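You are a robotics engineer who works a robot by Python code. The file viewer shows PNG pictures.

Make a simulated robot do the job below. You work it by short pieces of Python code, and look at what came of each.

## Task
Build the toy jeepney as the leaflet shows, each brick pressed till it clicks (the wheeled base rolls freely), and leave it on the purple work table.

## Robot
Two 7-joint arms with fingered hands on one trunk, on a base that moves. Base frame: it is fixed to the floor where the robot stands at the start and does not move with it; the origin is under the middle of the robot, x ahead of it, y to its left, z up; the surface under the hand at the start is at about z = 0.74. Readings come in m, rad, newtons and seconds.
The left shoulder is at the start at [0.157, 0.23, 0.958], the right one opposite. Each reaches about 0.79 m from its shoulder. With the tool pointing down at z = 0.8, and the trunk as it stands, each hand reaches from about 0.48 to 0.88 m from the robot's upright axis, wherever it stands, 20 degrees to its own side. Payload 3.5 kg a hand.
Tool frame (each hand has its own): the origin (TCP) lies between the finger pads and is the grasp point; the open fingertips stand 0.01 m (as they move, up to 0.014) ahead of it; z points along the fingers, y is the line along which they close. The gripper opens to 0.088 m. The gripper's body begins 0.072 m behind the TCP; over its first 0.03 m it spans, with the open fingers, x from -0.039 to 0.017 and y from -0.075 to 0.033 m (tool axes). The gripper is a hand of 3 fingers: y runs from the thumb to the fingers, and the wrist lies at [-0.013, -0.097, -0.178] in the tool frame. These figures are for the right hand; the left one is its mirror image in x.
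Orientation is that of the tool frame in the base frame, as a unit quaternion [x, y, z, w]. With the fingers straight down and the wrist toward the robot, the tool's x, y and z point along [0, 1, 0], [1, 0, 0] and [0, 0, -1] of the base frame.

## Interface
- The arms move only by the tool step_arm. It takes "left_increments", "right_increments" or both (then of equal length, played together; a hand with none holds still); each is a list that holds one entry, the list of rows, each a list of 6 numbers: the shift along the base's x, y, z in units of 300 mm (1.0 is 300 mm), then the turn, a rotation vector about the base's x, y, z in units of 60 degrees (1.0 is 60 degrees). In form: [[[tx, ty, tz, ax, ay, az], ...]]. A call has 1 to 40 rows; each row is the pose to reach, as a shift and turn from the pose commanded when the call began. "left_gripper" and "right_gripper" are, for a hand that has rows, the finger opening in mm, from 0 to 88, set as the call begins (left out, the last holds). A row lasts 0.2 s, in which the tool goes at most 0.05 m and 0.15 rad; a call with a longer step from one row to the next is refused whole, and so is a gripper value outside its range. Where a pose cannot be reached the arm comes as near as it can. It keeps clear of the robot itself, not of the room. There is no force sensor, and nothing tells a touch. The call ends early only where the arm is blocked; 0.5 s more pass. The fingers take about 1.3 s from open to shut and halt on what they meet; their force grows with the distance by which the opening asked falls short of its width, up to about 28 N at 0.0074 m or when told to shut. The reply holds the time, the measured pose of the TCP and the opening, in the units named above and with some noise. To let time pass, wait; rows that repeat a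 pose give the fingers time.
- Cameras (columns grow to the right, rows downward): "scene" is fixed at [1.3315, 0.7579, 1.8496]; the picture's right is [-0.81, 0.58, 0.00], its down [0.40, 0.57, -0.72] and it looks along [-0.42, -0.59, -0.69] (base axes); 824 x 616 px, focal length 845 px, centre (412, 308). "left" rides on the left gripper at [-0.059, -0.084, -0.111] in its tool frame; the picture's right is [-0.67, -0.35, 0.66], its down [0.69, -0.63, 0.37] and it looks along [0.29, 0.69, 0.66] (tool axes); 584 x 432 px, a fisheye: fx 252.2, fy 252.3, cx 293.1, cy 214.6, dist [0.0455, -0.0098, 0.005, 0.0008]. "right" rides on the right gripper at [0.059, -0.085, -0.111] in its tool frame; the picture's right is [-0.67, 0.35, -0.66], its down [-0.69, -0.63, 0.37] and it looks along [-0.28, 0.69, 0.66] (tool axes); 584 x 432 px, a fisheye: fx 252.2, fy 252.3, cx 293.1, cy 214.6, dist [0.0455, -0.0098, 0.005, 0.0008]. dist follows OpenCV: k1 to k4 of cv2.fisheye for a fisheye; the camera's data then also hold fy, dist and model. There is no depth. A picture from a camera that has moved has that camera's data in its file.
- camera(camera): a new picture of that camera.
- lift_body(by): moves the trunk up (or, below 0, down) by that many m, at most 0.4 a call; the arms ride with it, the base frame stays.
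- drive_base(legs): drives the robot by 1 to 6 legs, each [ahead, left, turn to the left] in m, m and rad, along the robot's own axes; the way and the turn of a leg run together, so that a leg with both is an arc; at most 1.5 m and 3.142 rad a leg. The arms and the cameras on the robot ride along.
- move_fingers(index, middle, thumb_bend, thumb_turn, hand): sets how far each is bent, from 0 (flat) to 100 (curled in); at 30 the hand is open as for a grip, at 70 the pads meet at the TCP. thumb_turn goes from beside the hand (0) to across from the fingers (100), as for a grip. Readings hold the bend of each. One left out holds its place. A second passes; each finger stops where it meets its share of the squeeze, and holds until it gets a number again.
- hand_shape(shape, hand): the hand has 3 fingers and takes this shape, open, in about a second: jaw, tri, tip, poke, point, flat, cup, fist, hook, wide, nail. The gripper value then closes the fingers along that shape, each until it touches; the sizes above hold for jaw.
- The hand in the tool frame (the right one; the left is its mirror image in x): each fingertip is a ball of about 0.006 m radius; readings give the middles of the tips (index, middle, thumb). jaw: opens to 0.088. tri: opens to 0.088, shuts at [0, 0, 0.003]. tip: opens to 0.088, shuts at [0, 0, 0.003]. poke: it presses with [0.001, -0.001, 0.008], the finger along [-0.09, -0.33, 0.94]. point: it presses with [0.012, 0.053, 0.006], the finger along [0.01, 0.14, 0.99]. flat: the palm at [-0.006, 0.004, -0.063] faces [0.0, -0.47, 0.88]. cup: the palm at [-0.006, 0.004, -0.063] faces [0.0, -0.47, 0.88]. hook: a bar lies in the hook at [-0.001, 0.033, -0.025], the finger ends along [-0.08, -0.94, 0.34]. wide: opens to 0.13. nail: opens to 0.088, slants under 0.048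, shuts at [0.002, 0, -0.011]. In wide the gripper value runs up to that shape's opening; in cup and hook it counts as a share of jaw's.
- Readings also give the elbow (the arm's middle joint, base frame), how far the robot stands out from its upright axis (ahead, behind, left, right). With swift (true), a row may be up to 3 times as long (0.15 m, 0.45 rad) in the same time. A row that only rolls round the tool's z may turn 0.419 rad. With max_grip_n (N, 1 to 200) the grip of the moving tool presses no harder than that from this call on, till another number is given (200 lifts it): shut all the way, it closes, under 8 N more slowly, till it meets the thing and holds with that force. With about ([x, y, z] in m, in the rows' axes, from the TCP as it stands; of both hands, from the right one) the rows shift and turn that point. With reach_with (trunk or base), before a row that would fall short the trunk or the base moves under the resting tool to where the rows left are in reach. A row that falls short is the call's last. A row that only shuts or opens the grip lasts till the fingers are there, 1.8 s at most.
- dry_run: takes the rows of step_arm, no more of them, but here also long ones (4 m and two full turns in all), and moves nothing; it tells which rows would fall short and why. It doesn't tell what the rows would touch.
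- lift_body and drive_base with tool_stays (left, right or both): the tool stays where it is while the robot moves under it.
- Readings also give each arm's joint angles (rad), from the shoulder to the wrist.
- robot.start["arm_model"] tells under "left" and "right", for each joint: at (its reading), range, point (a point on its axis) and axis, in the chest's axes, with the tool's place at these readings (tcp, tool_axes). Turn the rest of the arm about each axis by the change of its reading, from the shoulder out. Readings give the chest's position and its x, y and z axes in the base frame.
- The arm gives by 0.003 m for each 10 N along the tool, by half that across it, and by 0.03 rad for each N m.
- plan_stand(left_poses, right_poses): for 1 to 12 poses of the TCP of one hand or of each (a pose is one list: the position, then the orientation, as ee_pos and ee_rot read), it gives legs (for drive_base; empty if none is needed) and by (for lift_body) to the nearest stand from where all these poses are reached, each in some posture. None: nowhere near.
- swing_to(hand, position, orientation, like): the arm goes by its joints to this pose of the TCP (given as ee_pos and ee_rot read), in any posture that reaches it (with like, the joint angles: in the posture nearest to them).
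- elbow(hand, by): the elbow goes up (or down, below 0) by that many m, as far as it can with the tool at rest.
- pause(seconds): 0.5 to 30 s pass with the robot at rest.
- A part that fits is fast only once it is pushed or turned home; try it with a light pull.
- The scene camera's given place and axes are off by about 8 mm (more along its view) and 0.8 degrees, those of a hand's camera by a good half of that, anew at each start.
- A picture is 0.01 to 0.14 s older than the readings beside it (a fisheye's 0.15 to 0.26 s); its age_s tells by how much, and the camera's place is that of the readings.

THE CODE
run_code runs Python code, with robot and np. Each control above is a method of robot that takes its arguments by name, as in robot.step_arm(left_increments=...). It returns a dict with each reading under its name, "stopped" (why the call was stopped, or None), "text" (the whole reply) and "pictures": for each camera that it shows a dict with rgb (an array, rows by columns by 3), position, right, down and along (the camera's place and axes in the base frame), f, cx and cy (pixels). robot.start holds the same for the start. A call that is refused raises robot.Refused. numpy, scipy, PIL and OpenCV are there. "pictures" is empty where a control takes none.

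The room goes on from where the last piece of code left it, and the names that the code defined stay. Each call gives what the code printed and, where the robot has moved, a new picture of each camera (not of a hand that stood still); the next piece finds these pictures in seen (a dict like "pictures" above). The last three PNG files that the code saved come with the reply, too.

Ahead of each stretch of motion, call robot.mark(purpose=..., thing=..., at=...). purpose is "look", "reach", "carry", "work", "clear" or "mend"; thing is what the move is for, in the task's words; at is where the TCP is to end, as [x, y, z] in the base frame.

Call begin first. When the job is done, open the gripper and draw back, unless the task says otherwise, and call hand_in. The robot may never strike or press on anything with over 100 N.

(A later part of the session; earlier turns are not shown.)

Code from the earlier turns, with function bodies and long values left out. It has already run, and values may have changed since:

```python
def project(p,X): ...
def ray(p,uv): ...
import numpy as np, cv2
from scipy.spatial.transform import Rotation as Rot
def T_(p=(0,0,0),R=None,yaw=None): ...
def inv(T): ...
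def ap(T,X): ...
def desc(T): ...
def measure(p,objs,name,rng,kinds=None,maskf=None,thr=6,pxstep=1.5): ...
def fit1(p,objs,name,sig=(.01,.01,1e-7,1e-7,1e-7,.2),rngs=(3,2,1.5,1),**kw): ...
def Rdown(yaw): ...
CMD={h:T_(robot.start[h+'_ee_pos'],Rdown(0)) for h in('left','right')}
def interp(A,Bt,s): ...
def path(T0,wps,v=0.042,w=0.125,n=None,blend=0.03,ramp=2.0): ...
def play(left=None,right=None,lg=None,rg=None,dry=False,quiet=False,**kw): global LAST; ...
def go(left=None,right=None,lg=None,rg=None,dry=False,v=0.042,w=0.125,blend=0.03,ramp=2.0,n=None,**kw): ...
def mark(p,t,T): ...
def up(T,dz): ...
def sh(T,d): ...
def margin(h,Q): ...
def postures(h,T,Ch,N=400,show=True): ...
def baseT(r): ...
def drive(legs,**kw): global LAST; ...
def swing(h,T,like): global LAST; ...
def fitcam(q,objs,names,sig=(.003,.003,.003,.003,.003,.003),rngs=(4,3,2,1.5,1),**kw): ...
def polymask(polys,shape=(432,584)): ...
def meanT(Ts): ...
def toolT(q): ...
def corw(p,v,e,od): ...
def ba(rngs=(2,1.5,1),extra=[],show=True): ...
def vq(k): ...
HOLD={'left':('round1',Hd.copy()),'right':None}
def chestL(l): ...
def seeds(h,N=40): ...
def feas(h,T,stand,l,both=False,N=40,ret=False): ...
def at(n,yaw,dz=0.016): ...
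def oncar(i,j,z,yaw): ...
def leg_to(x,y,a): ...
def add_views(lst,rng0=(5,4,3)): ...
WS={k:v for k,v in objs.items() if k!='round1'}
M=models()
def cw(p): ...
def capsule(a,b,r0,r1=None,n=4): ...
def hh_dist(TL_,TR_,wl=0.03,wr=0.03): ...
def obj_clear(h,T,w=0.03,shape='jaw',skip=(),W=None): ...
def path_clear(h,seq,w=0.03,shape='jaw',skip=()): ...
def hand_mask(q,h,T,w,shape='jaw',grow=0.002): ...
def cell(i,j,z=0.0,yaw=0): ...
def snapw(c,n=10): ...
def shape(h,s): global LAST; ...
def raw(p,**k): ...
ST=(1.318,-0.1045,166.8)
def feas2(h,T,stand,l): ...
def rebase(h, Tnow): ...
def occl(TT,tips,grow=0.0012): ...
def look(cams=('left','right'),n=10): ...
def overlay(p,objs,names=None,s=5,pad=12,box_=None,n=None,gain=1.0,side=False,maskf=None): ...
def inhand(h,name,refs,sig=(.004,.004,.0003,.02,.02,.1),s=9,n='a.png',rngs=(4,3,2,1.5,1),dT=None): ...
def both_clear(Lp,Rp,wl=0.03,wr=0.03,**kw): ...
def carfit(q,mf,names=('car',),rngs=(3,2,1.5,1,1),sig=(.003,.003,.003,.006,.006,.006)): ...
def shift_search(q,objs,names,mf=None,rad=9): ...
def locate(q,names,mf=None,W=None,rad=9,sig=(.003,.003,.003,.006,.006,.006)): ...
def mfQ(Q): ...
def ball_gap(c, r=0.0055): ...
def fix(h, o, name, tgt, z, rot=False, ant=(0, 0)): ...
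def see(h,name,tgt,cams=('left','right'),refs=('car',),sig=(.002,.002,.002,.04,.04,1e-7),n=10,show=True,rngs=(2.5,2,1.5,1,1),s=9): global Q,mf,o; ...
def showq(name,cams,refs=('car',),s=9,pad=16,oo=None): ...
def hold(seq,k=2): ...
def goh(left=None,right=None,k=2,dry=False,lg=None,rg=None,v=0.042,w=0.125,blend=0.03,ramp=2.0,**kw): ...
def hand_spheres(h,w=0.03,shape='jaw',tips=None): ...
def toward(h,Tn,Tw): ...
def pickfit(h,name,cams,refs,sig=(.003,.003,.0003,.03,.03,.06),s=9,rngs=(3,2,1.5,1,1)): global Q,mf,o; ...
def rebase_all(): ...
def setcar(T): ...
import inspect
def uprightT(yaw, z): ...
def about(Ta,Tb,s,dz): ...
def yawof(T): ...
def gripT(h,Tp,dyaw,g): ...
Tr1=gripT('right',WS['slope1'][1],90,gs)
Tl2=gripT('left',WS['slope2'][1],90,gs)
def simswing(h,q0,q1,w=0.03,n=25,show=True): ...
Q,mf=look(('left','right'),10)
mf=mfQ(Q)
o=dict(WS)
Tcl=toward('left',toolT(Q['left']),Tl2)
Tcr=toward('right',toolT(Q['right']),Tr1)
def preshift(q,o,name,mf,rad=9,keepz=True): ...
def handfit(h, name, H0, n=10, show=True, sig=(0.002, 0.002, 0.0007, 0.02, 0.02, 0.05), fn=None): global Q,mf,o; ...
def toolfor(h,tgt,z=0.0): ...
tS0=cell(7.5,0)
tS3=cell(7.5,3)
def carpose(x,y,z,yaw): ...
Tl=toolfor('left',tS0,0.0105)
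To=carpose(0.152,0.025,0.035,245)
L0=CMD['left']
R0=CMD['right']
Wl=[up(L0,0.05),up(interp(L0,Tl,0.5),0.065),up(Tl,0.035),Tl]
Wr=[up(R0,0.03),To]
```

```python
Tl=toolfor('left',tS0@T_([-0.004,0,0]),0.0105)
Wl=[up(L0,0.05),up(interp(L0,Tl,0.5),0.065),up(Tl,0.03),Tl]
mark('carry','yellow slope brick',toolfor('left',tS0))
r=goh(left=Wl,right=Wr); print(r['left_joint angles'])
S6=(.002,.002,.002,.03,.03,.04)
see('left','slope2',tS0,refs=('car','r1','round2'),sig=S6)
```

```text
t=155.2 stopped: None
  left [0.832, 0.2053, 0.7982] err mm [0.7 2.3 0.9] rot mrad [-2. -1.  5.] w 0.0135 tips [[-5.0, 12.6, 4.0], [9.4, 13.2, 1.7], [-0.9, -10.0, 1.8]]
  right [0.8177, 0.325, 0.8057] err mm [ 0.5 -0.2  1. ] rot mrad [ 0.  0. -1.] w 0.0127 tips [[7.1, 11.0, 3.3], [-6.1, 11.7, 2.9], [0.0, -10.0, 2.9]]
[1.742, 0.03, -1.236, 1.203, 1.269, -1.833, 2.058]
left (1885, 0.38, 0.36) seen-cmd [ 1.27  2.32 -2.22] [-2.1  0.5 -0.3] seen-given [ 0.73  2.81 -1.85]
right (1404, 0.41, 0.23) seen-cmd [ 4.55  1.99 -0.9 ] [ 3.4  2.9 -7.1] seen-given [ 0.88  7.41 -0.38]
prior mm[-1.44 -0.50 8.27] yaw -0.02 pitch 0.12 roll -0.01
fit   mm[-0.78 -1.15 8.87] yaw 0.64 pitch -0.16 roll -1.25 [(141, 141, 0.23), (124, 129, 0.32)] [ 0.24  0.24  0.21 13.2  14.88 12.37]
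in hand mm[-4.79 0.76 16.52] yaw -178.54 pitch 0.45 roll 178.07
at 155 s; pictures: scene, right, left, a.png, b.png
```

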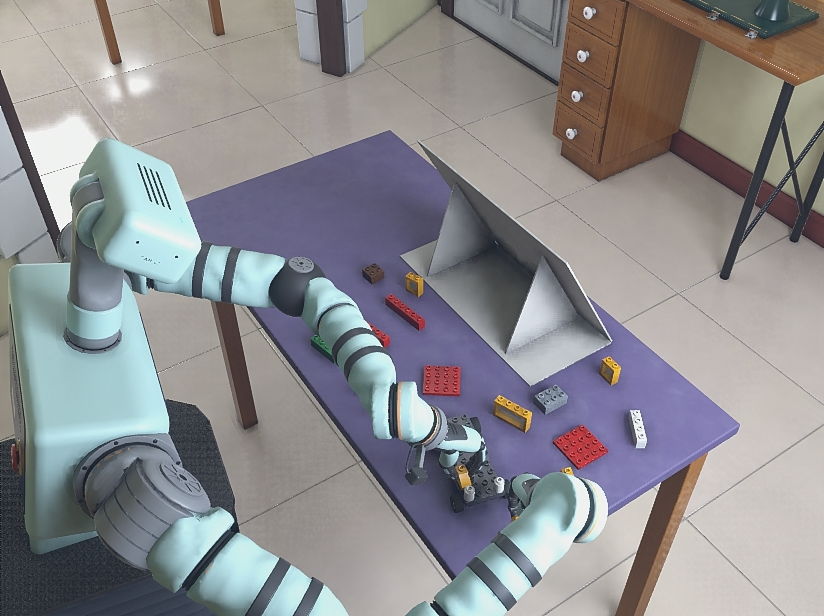

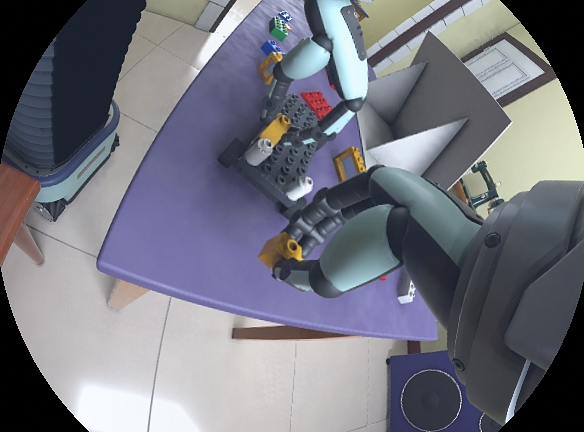

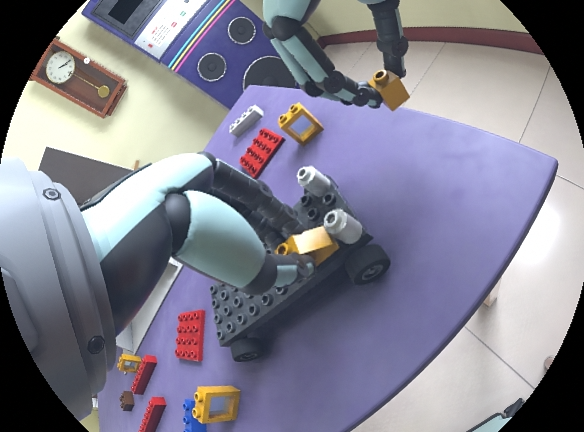

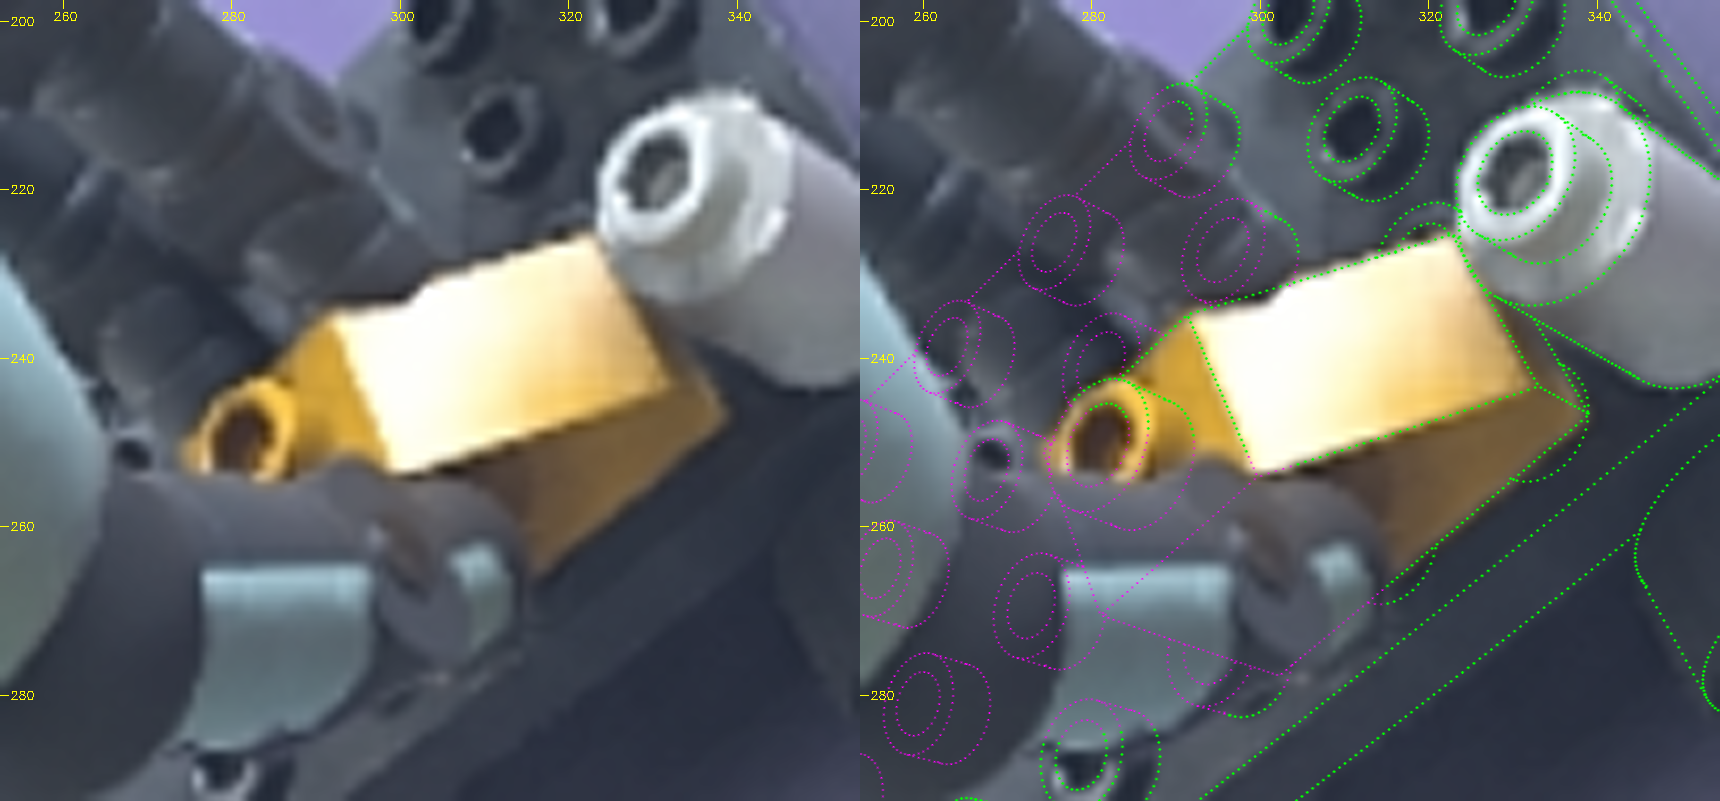

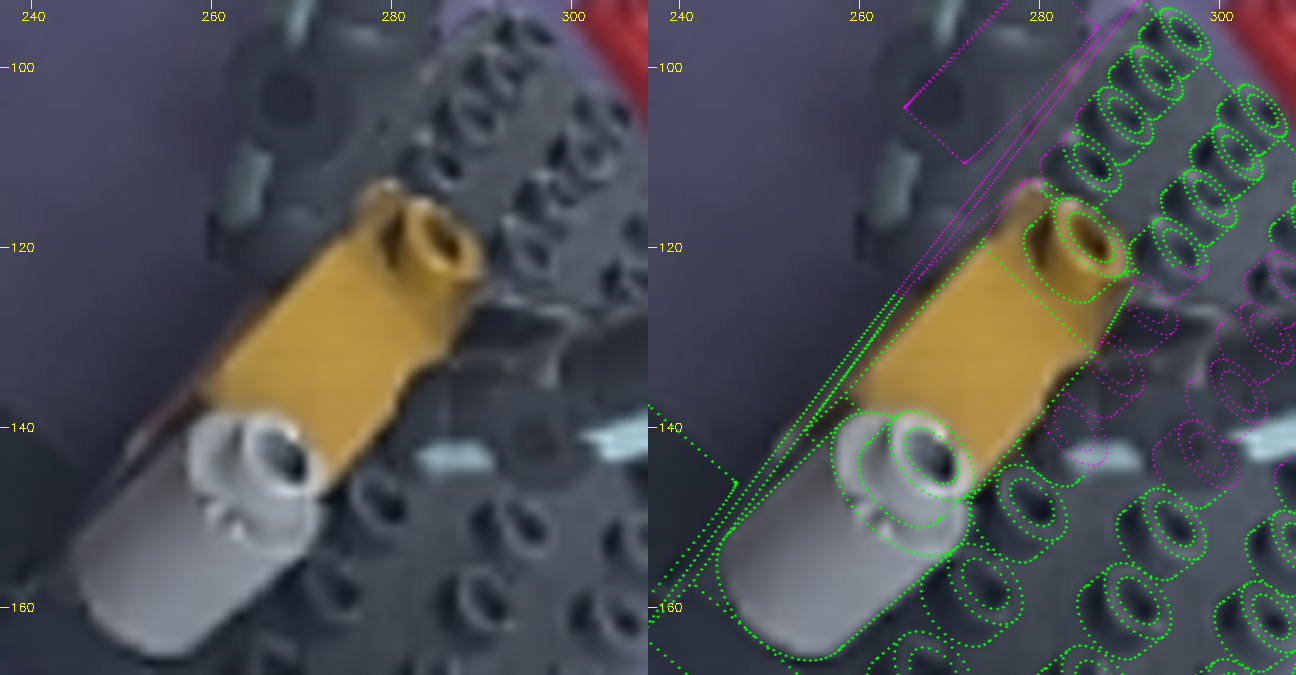

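```python
def pressT(h,name,tgt,zs,ant=(0,0),f=0.6):
    # commands that put the held part at heights zs over tgt; full yaw correction, share f of the tilt
    Tn=toolT(Q[h]); P=o[name][1]; rv=Rot.from_matrix(tgt[:3,:3]@P[:3,:3].T).as_rotvec(); rv[:2]*=f; out=[]
    for z in zs:
        Dw=T_(ap(tgt,[[ant[0],ant[1],z]])[0],Rot.from_rotvec(rv).as_matrix())@T_(-P[:3,3]); out.append(toward(h,Tn,Dw@Tn))
    return out
def press(h,name,tgt,zend,ant=(0,0),f=0.6,step=0.0025,k=2,z0=0.0066,**kw):
    n=int(np.ceil((z0-zend)/step)); zs=[z0]+list(np.linspace(z0,zend,n+1)[1:])
    Ts=pressT(h,name,tgt,zs,ant,f)
    seq=path(CMD[h],[Ts[0]],0.006,0.05,None,0.001,0)+Ts[1:]
    return play(**{h:hold(seq,k)},**kw)
mark('work','yellow slope brick',toolfor('left',tS0))
r=press('left','slope2',tS0,-0.002,ant=(-0.0001,0))
see('left','slope2',tS0,refs=('car','r1','round2'),sig=S6,rngs=(4,3,2,1.5,1,1))
```

```text
t=157.0 stopped: None
  left [0.83, 0.2072, 0.7883] err mm [-0.6  3.2  1.9] rot mrad [ 3. -3.  0.] w 0.014 tips [[-5.0, 12.6, 4.0], [9.2, 12.7, 2.6], [-0.1, -11.7, 1.2]]
left (1720, 0.38, 0.4) seen-cmd [0.31 0.72 1.34] [ 5.8 -0.5 -5.2] seen-given [-1.12  1.01 -0.75]
right (1446, 0.42, 0.23) seen-cmd [ 4.87  0.58 -0.85] [ 0.4  4.5 -6.4] seen-given [1.2  6.22 0.1 ]
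prior mm[-1.78 0.42 1.61] yaw -0.28 pitch -0.52 roll -0.42
fit   mm[-0.70 0.50 3.40] yaw 3.88 pitch -4.60 roll -1.32 [(131, 137, 0.27), (117, 121, 0.2)] [ 0.29  0.26  0.22 13.52 16.55 14.36]
in hand mm[-5.88 0.86 14.73] yaw 177.20 pitch 4.43 roll 177.17
at 157 s; pictures: scene, left, a.png, b.png
```

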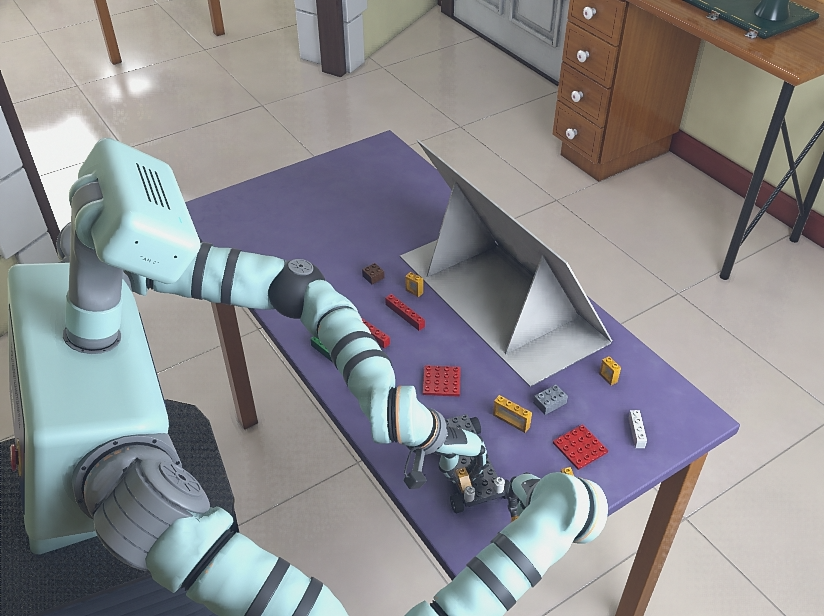

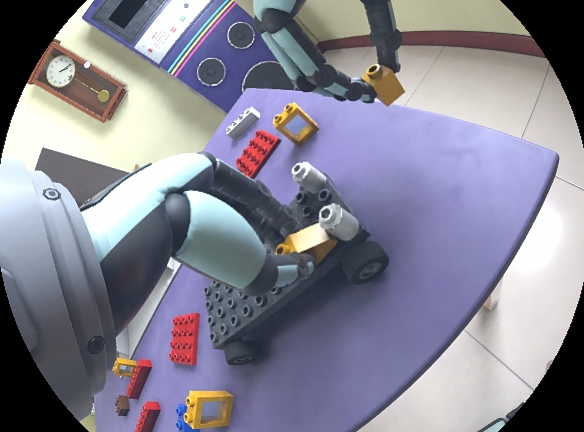

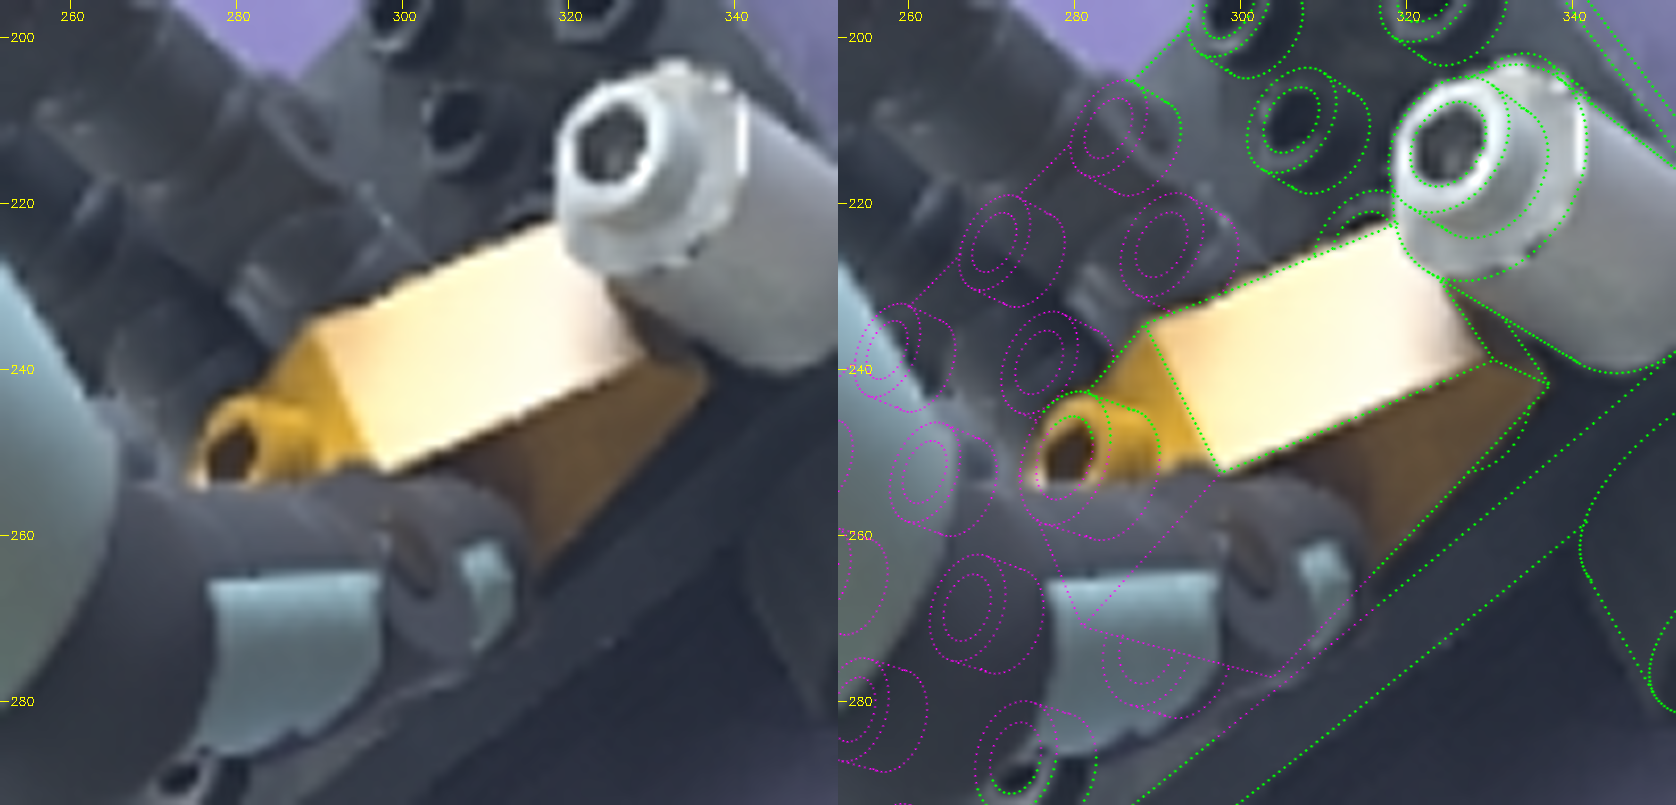

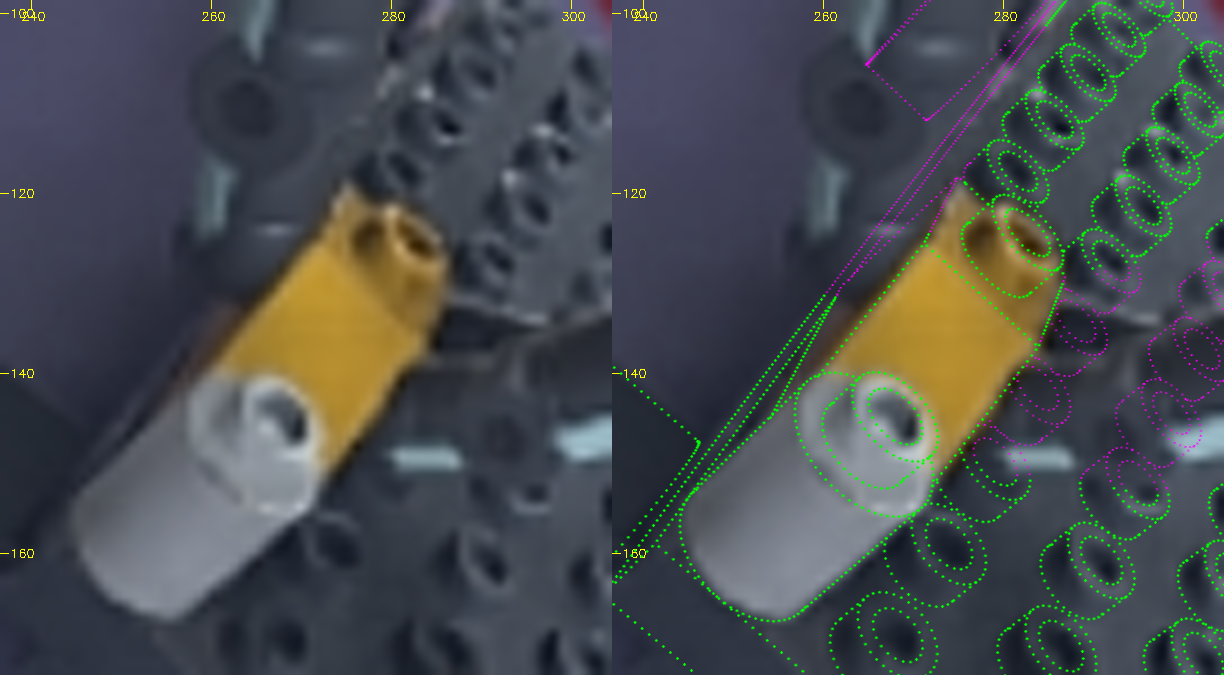

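```python
def turn_about(h,Pw,rv):
    D=T_(Pw,Rot.from_rotvec(rv).as_matrix())@T_(-Pw); Tn=toolT(Q[h]); return toward(h,Tn,D@Tn)
P=o['slope2'][1]; rv=Rot.from_matrix(tS0[:3,:3]@P[:3,:3].T).as_rotvec()
T1=turn_about('left',ap(P,[[-0.008,0,0]])[0],rv)
r=play(left=hold([interp(CMD['left'],T1,s) for s in(.33,.66,1)],2))
HOLD['left']=('slope2',HOLD['left'][1])
see('left','slope2',tS0,refs=('car','r1','round2'),sig=(.002,.002,.002,.05,.05,.06),rngs=(4,3,2,1.5,1,1))
```

```text
t=158.3 stopped: None
  left [0.8308, 0.2076, 0.7882] err mm [-0.6  2.6  2. ] rot mrad [-2. -3.  4.] w 0.0139 tips [[-5.0, 12.6, 4.0], [9.2, 12.7, 2.6], [-1.2, -11.2, 2.3]]
left (1868, 0.37, 0.38) seen-cmd [ 0.25  1.77 -0.22] [-1.  -1.5 -1.6] seen-given [-1.93  1.41 -0.88]
right (1475, 0.42, 0.23) seen-cmd [ 5.23  1.75 -0.35] [ 1.1  4.5 -6.6] seen-given [1.49 7.37 0.29]
prior mm[0.23 0.32 1.16] yaw 0.21 pitch 0.35 roll -0.13
fit   mm[-0.12 0.00 0.49] yaw 0.02 pitch 0.97 roll -0.12 [(126, 126, 0.25), (114, 120, 0.25)] [ 0.32  0.3   0.21 15.45 17.59 15.1 ]
in hand mm[-5.60 0.50 15.41] yaw 177.42 pitch 3.82 roll 177.20
at 158 s; pictures: scene, left, a.png, b.png
```

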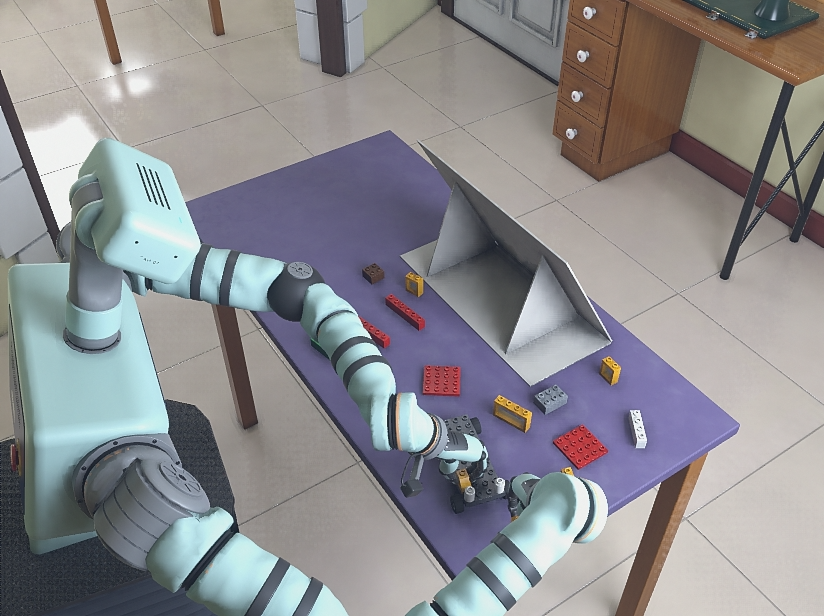

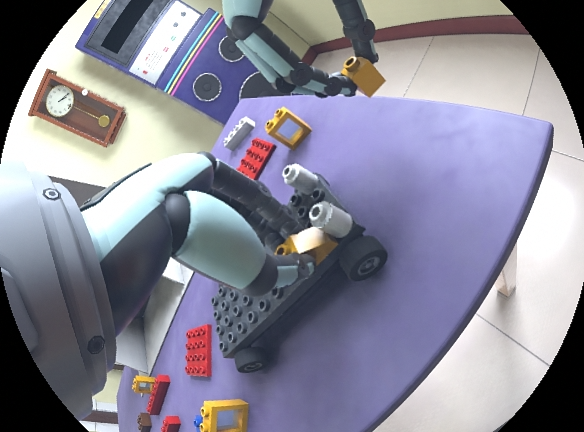

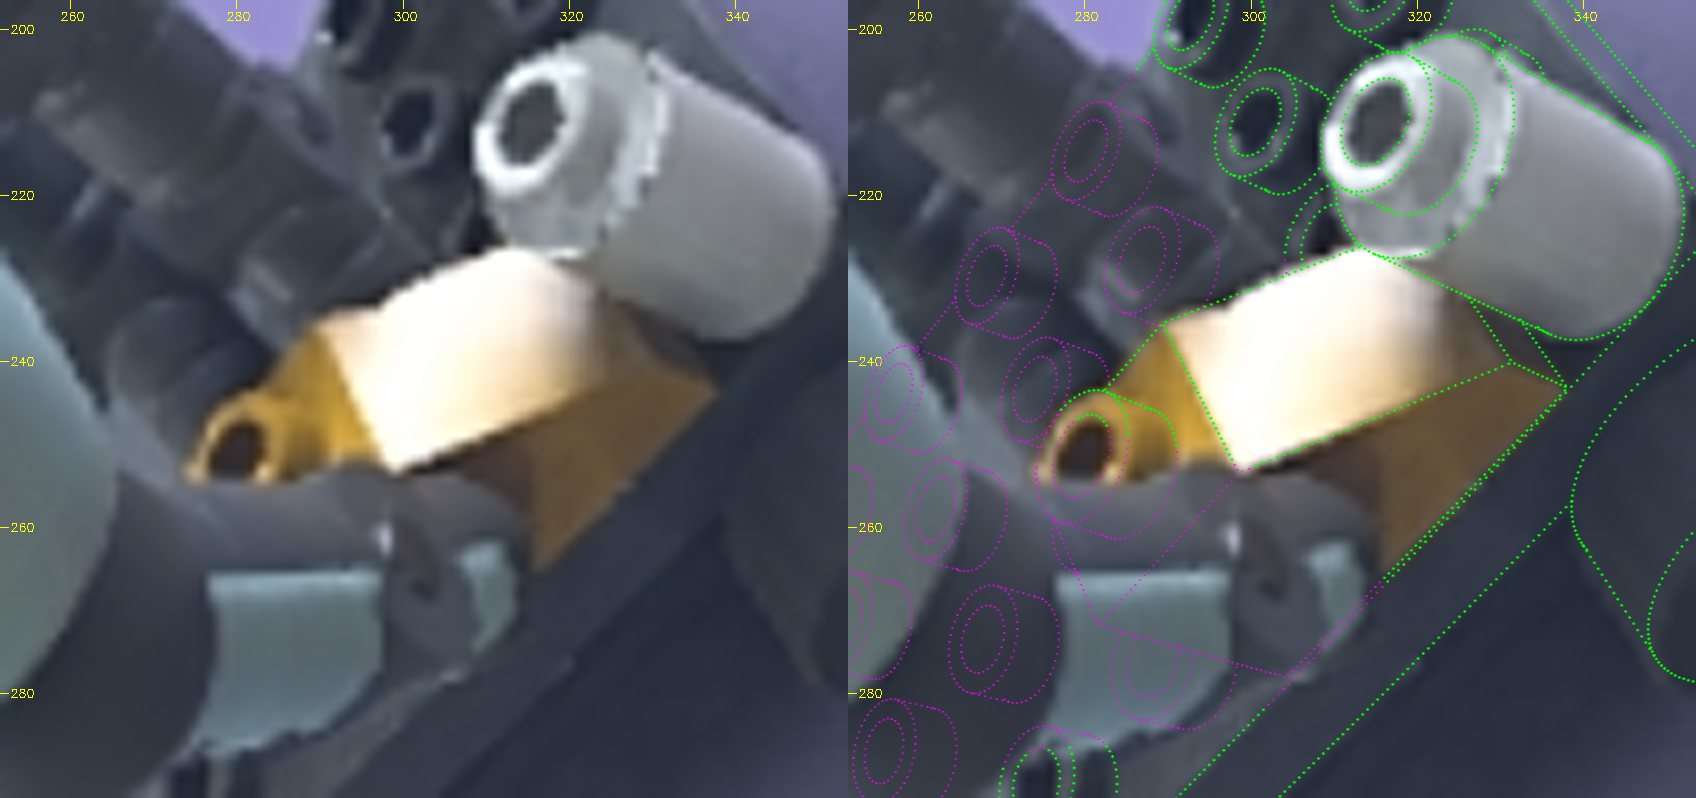

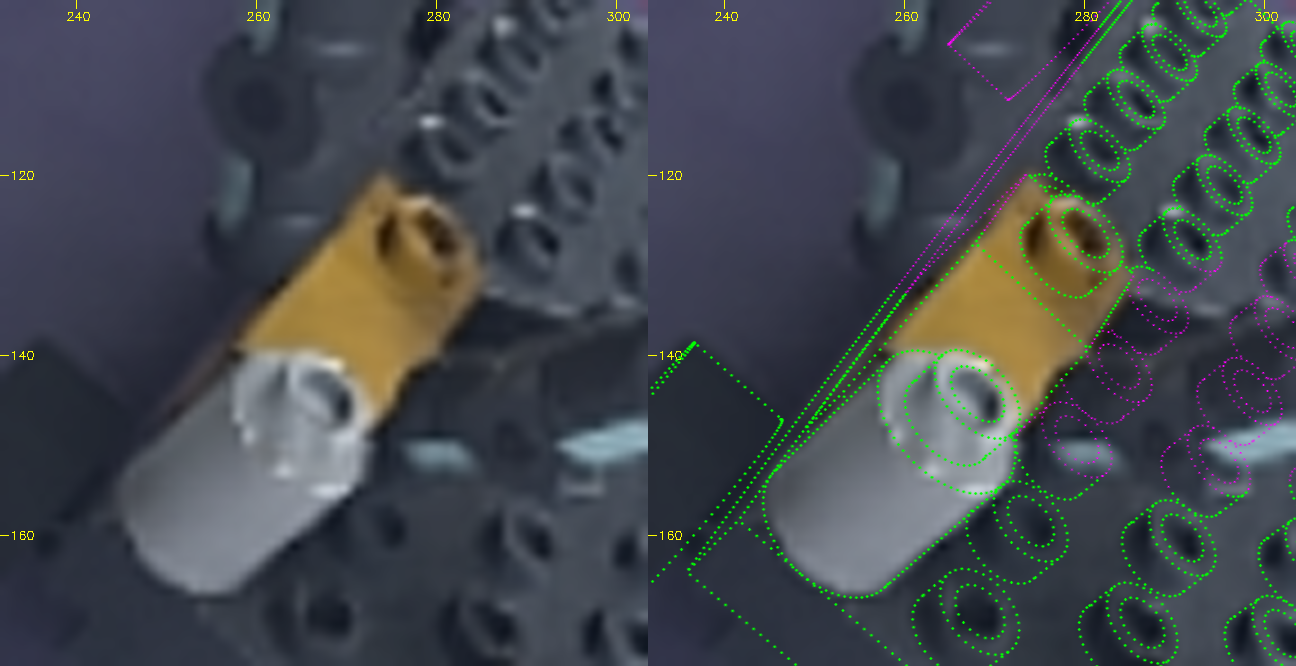

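```python
r=play(left=hold([up(CMD['left'],-0.0018),up(CMD['left'],-0.0035)],2))
see('left','slope2',tS0,refs=('car','r1','round2'),sig=S6,rngs=(3,2,1.5,1,1))
```

```text
t=159.3 stopped: None
  left [0.83, 0.2076, 0.7861] err mm [-1.4  2.6  3.4] rot mrad [ 2. -3.  1.] w 0.014 tips [[-4.6, 11.4, 1.7], [9.2, 12.7, 2.6], [-0.3, -10.9, 2.2]]
left (1934, 0.37, 0.4) seen-cmd [0.23 1.79 2.32] [-0.2  1.7 -0.9] seen-given [ 0.08  1.74 -0.98]
right (1491, 0.49, 0.19) seen-cmd [ 3.53 -1.1  -2.38] [ 2.5  0.9 -6.6] seen-given [-0.41  4.69 -1.74]
prior mm[-0.11 0.09 -0.46] yaw 0.06 pitch 0.98 roll 0.07
fit   mm[-0.56 0.81 -0.56] yaw -0.47 pitch 0.29 roll 0.20 [(91, 92, 0.23), (90, 93, 0.27)] [ 0.31  0.33  0.22 16.62 17.12 13.83]
in hand mm[-5.13 1.19 15.58] yaw 177.92 pitch 4.54 roll 177.37
at 159 s; pictures: scene, a.png, b.png
```

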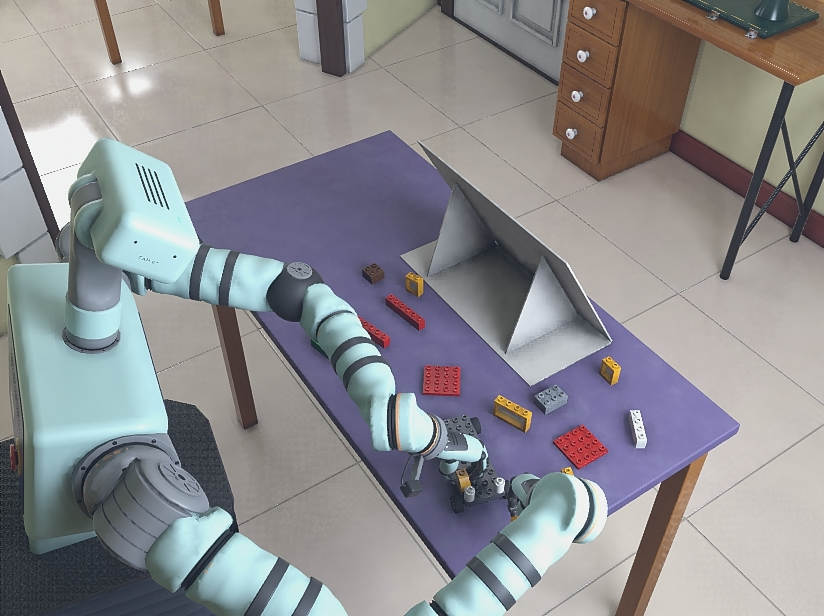

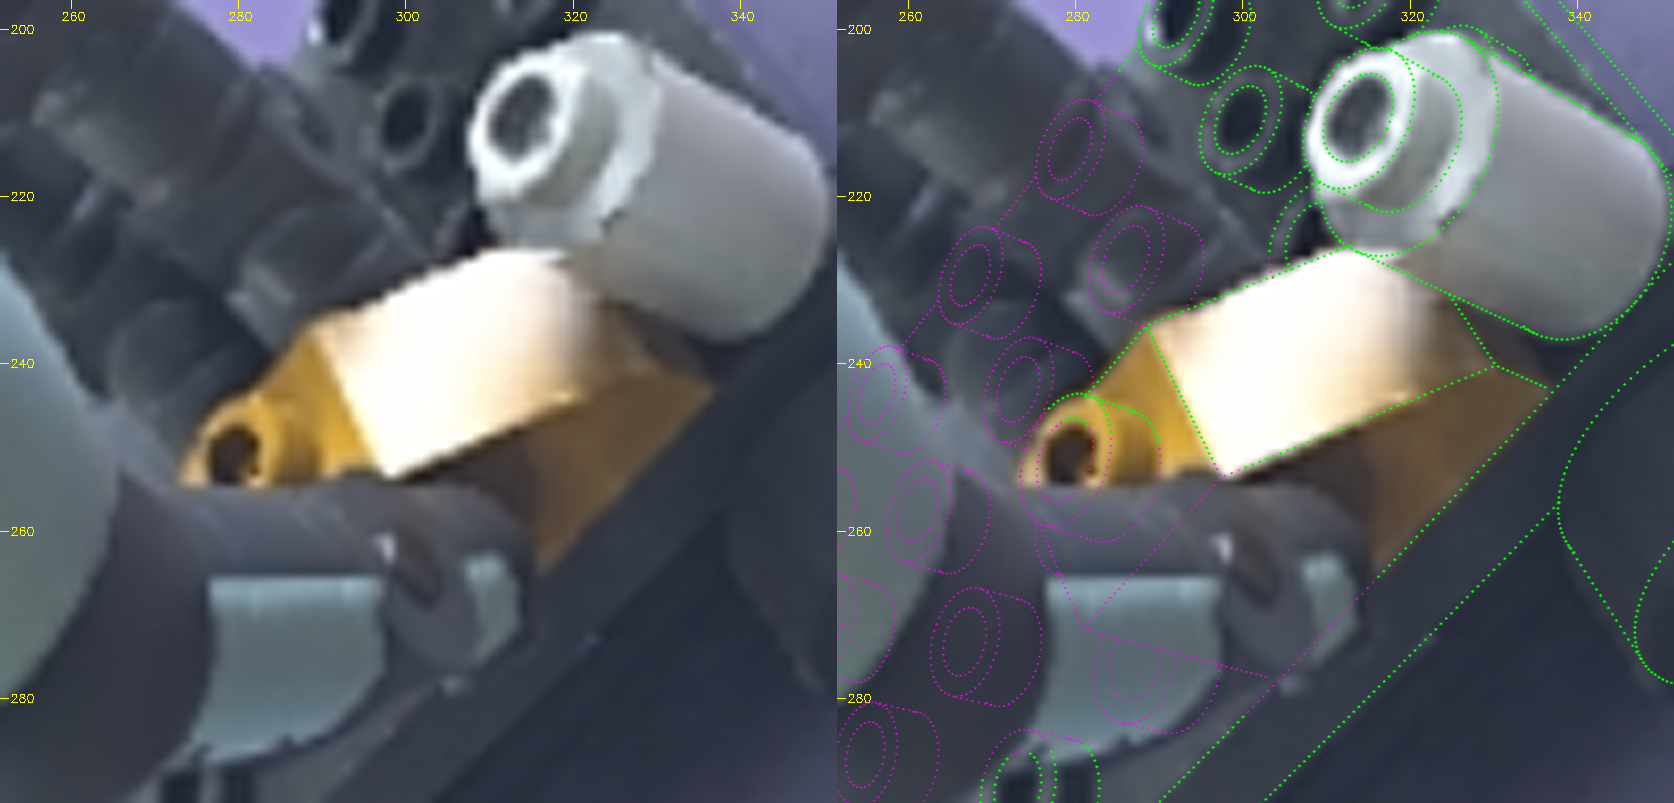

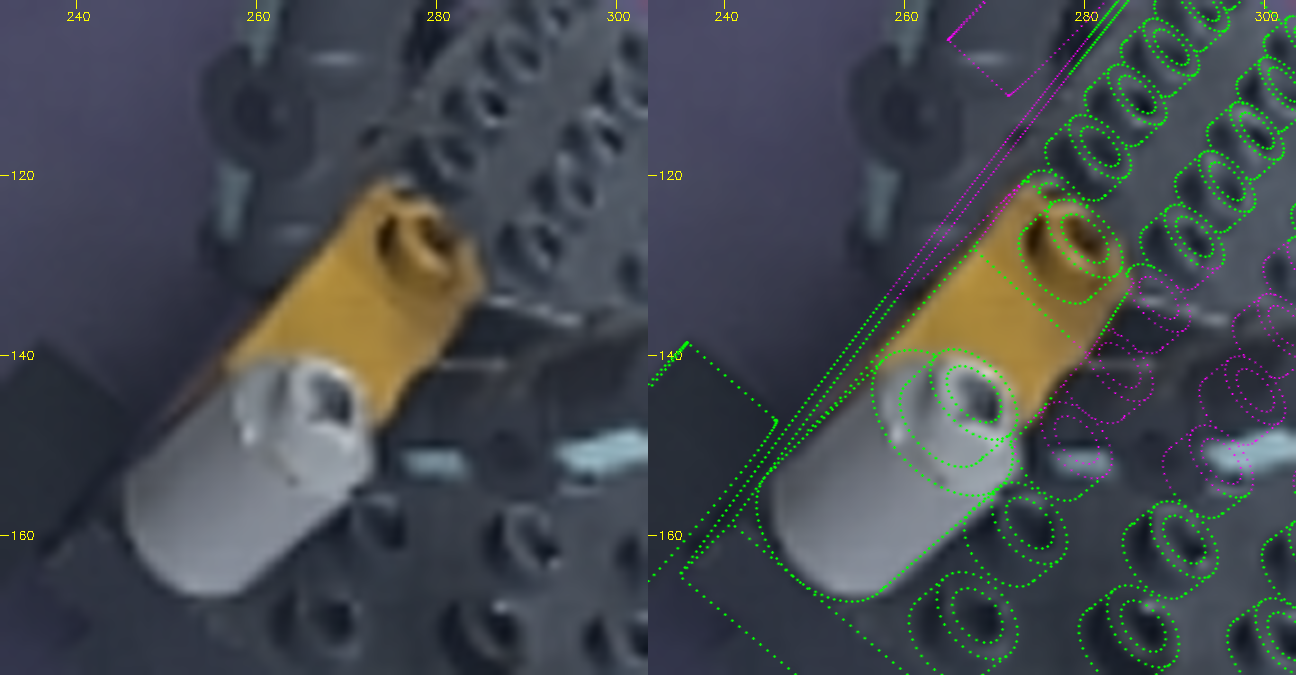

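```python
r=play(left=hold([up(CMD['left'],0.004),up(CMD['left'],0.0078)],2))
see('left','slope2',tS0,refs=('car','r1','round2'),sig=S6,rngs=(3,2,1.5,1,1))
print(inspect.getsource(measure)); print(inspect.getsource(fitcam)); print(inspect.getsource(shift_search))
```

```text
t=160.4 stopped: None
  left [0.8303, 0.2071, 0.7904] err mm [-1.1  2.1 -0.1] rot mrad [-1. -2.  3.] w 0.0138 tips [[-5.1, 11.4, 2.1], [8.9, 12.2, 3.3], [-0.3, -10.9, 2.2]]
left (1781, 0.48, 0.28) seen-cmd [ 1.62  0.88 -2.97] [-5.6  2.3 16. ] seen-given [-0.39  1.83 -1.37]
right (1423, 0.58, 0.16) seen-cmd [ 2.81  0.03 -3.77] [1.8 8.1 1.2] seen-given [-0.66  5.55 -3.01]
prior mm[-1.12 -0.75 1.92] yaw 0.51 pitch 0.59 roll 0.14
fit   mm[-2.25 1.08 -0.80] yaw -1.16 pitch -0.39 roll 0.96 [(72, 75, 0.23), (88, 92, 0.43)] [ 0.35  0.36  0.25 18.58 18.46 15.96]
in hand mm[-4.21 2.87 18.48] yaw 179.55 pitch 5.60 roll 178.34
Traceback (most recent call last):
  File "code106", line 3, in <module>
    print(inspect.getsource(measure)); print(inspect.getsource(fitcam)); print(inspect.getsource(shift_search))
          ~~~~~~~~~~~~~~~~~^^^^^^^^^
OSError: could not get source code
at 160 s; pictures: scene, left, a.png, b.png
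```

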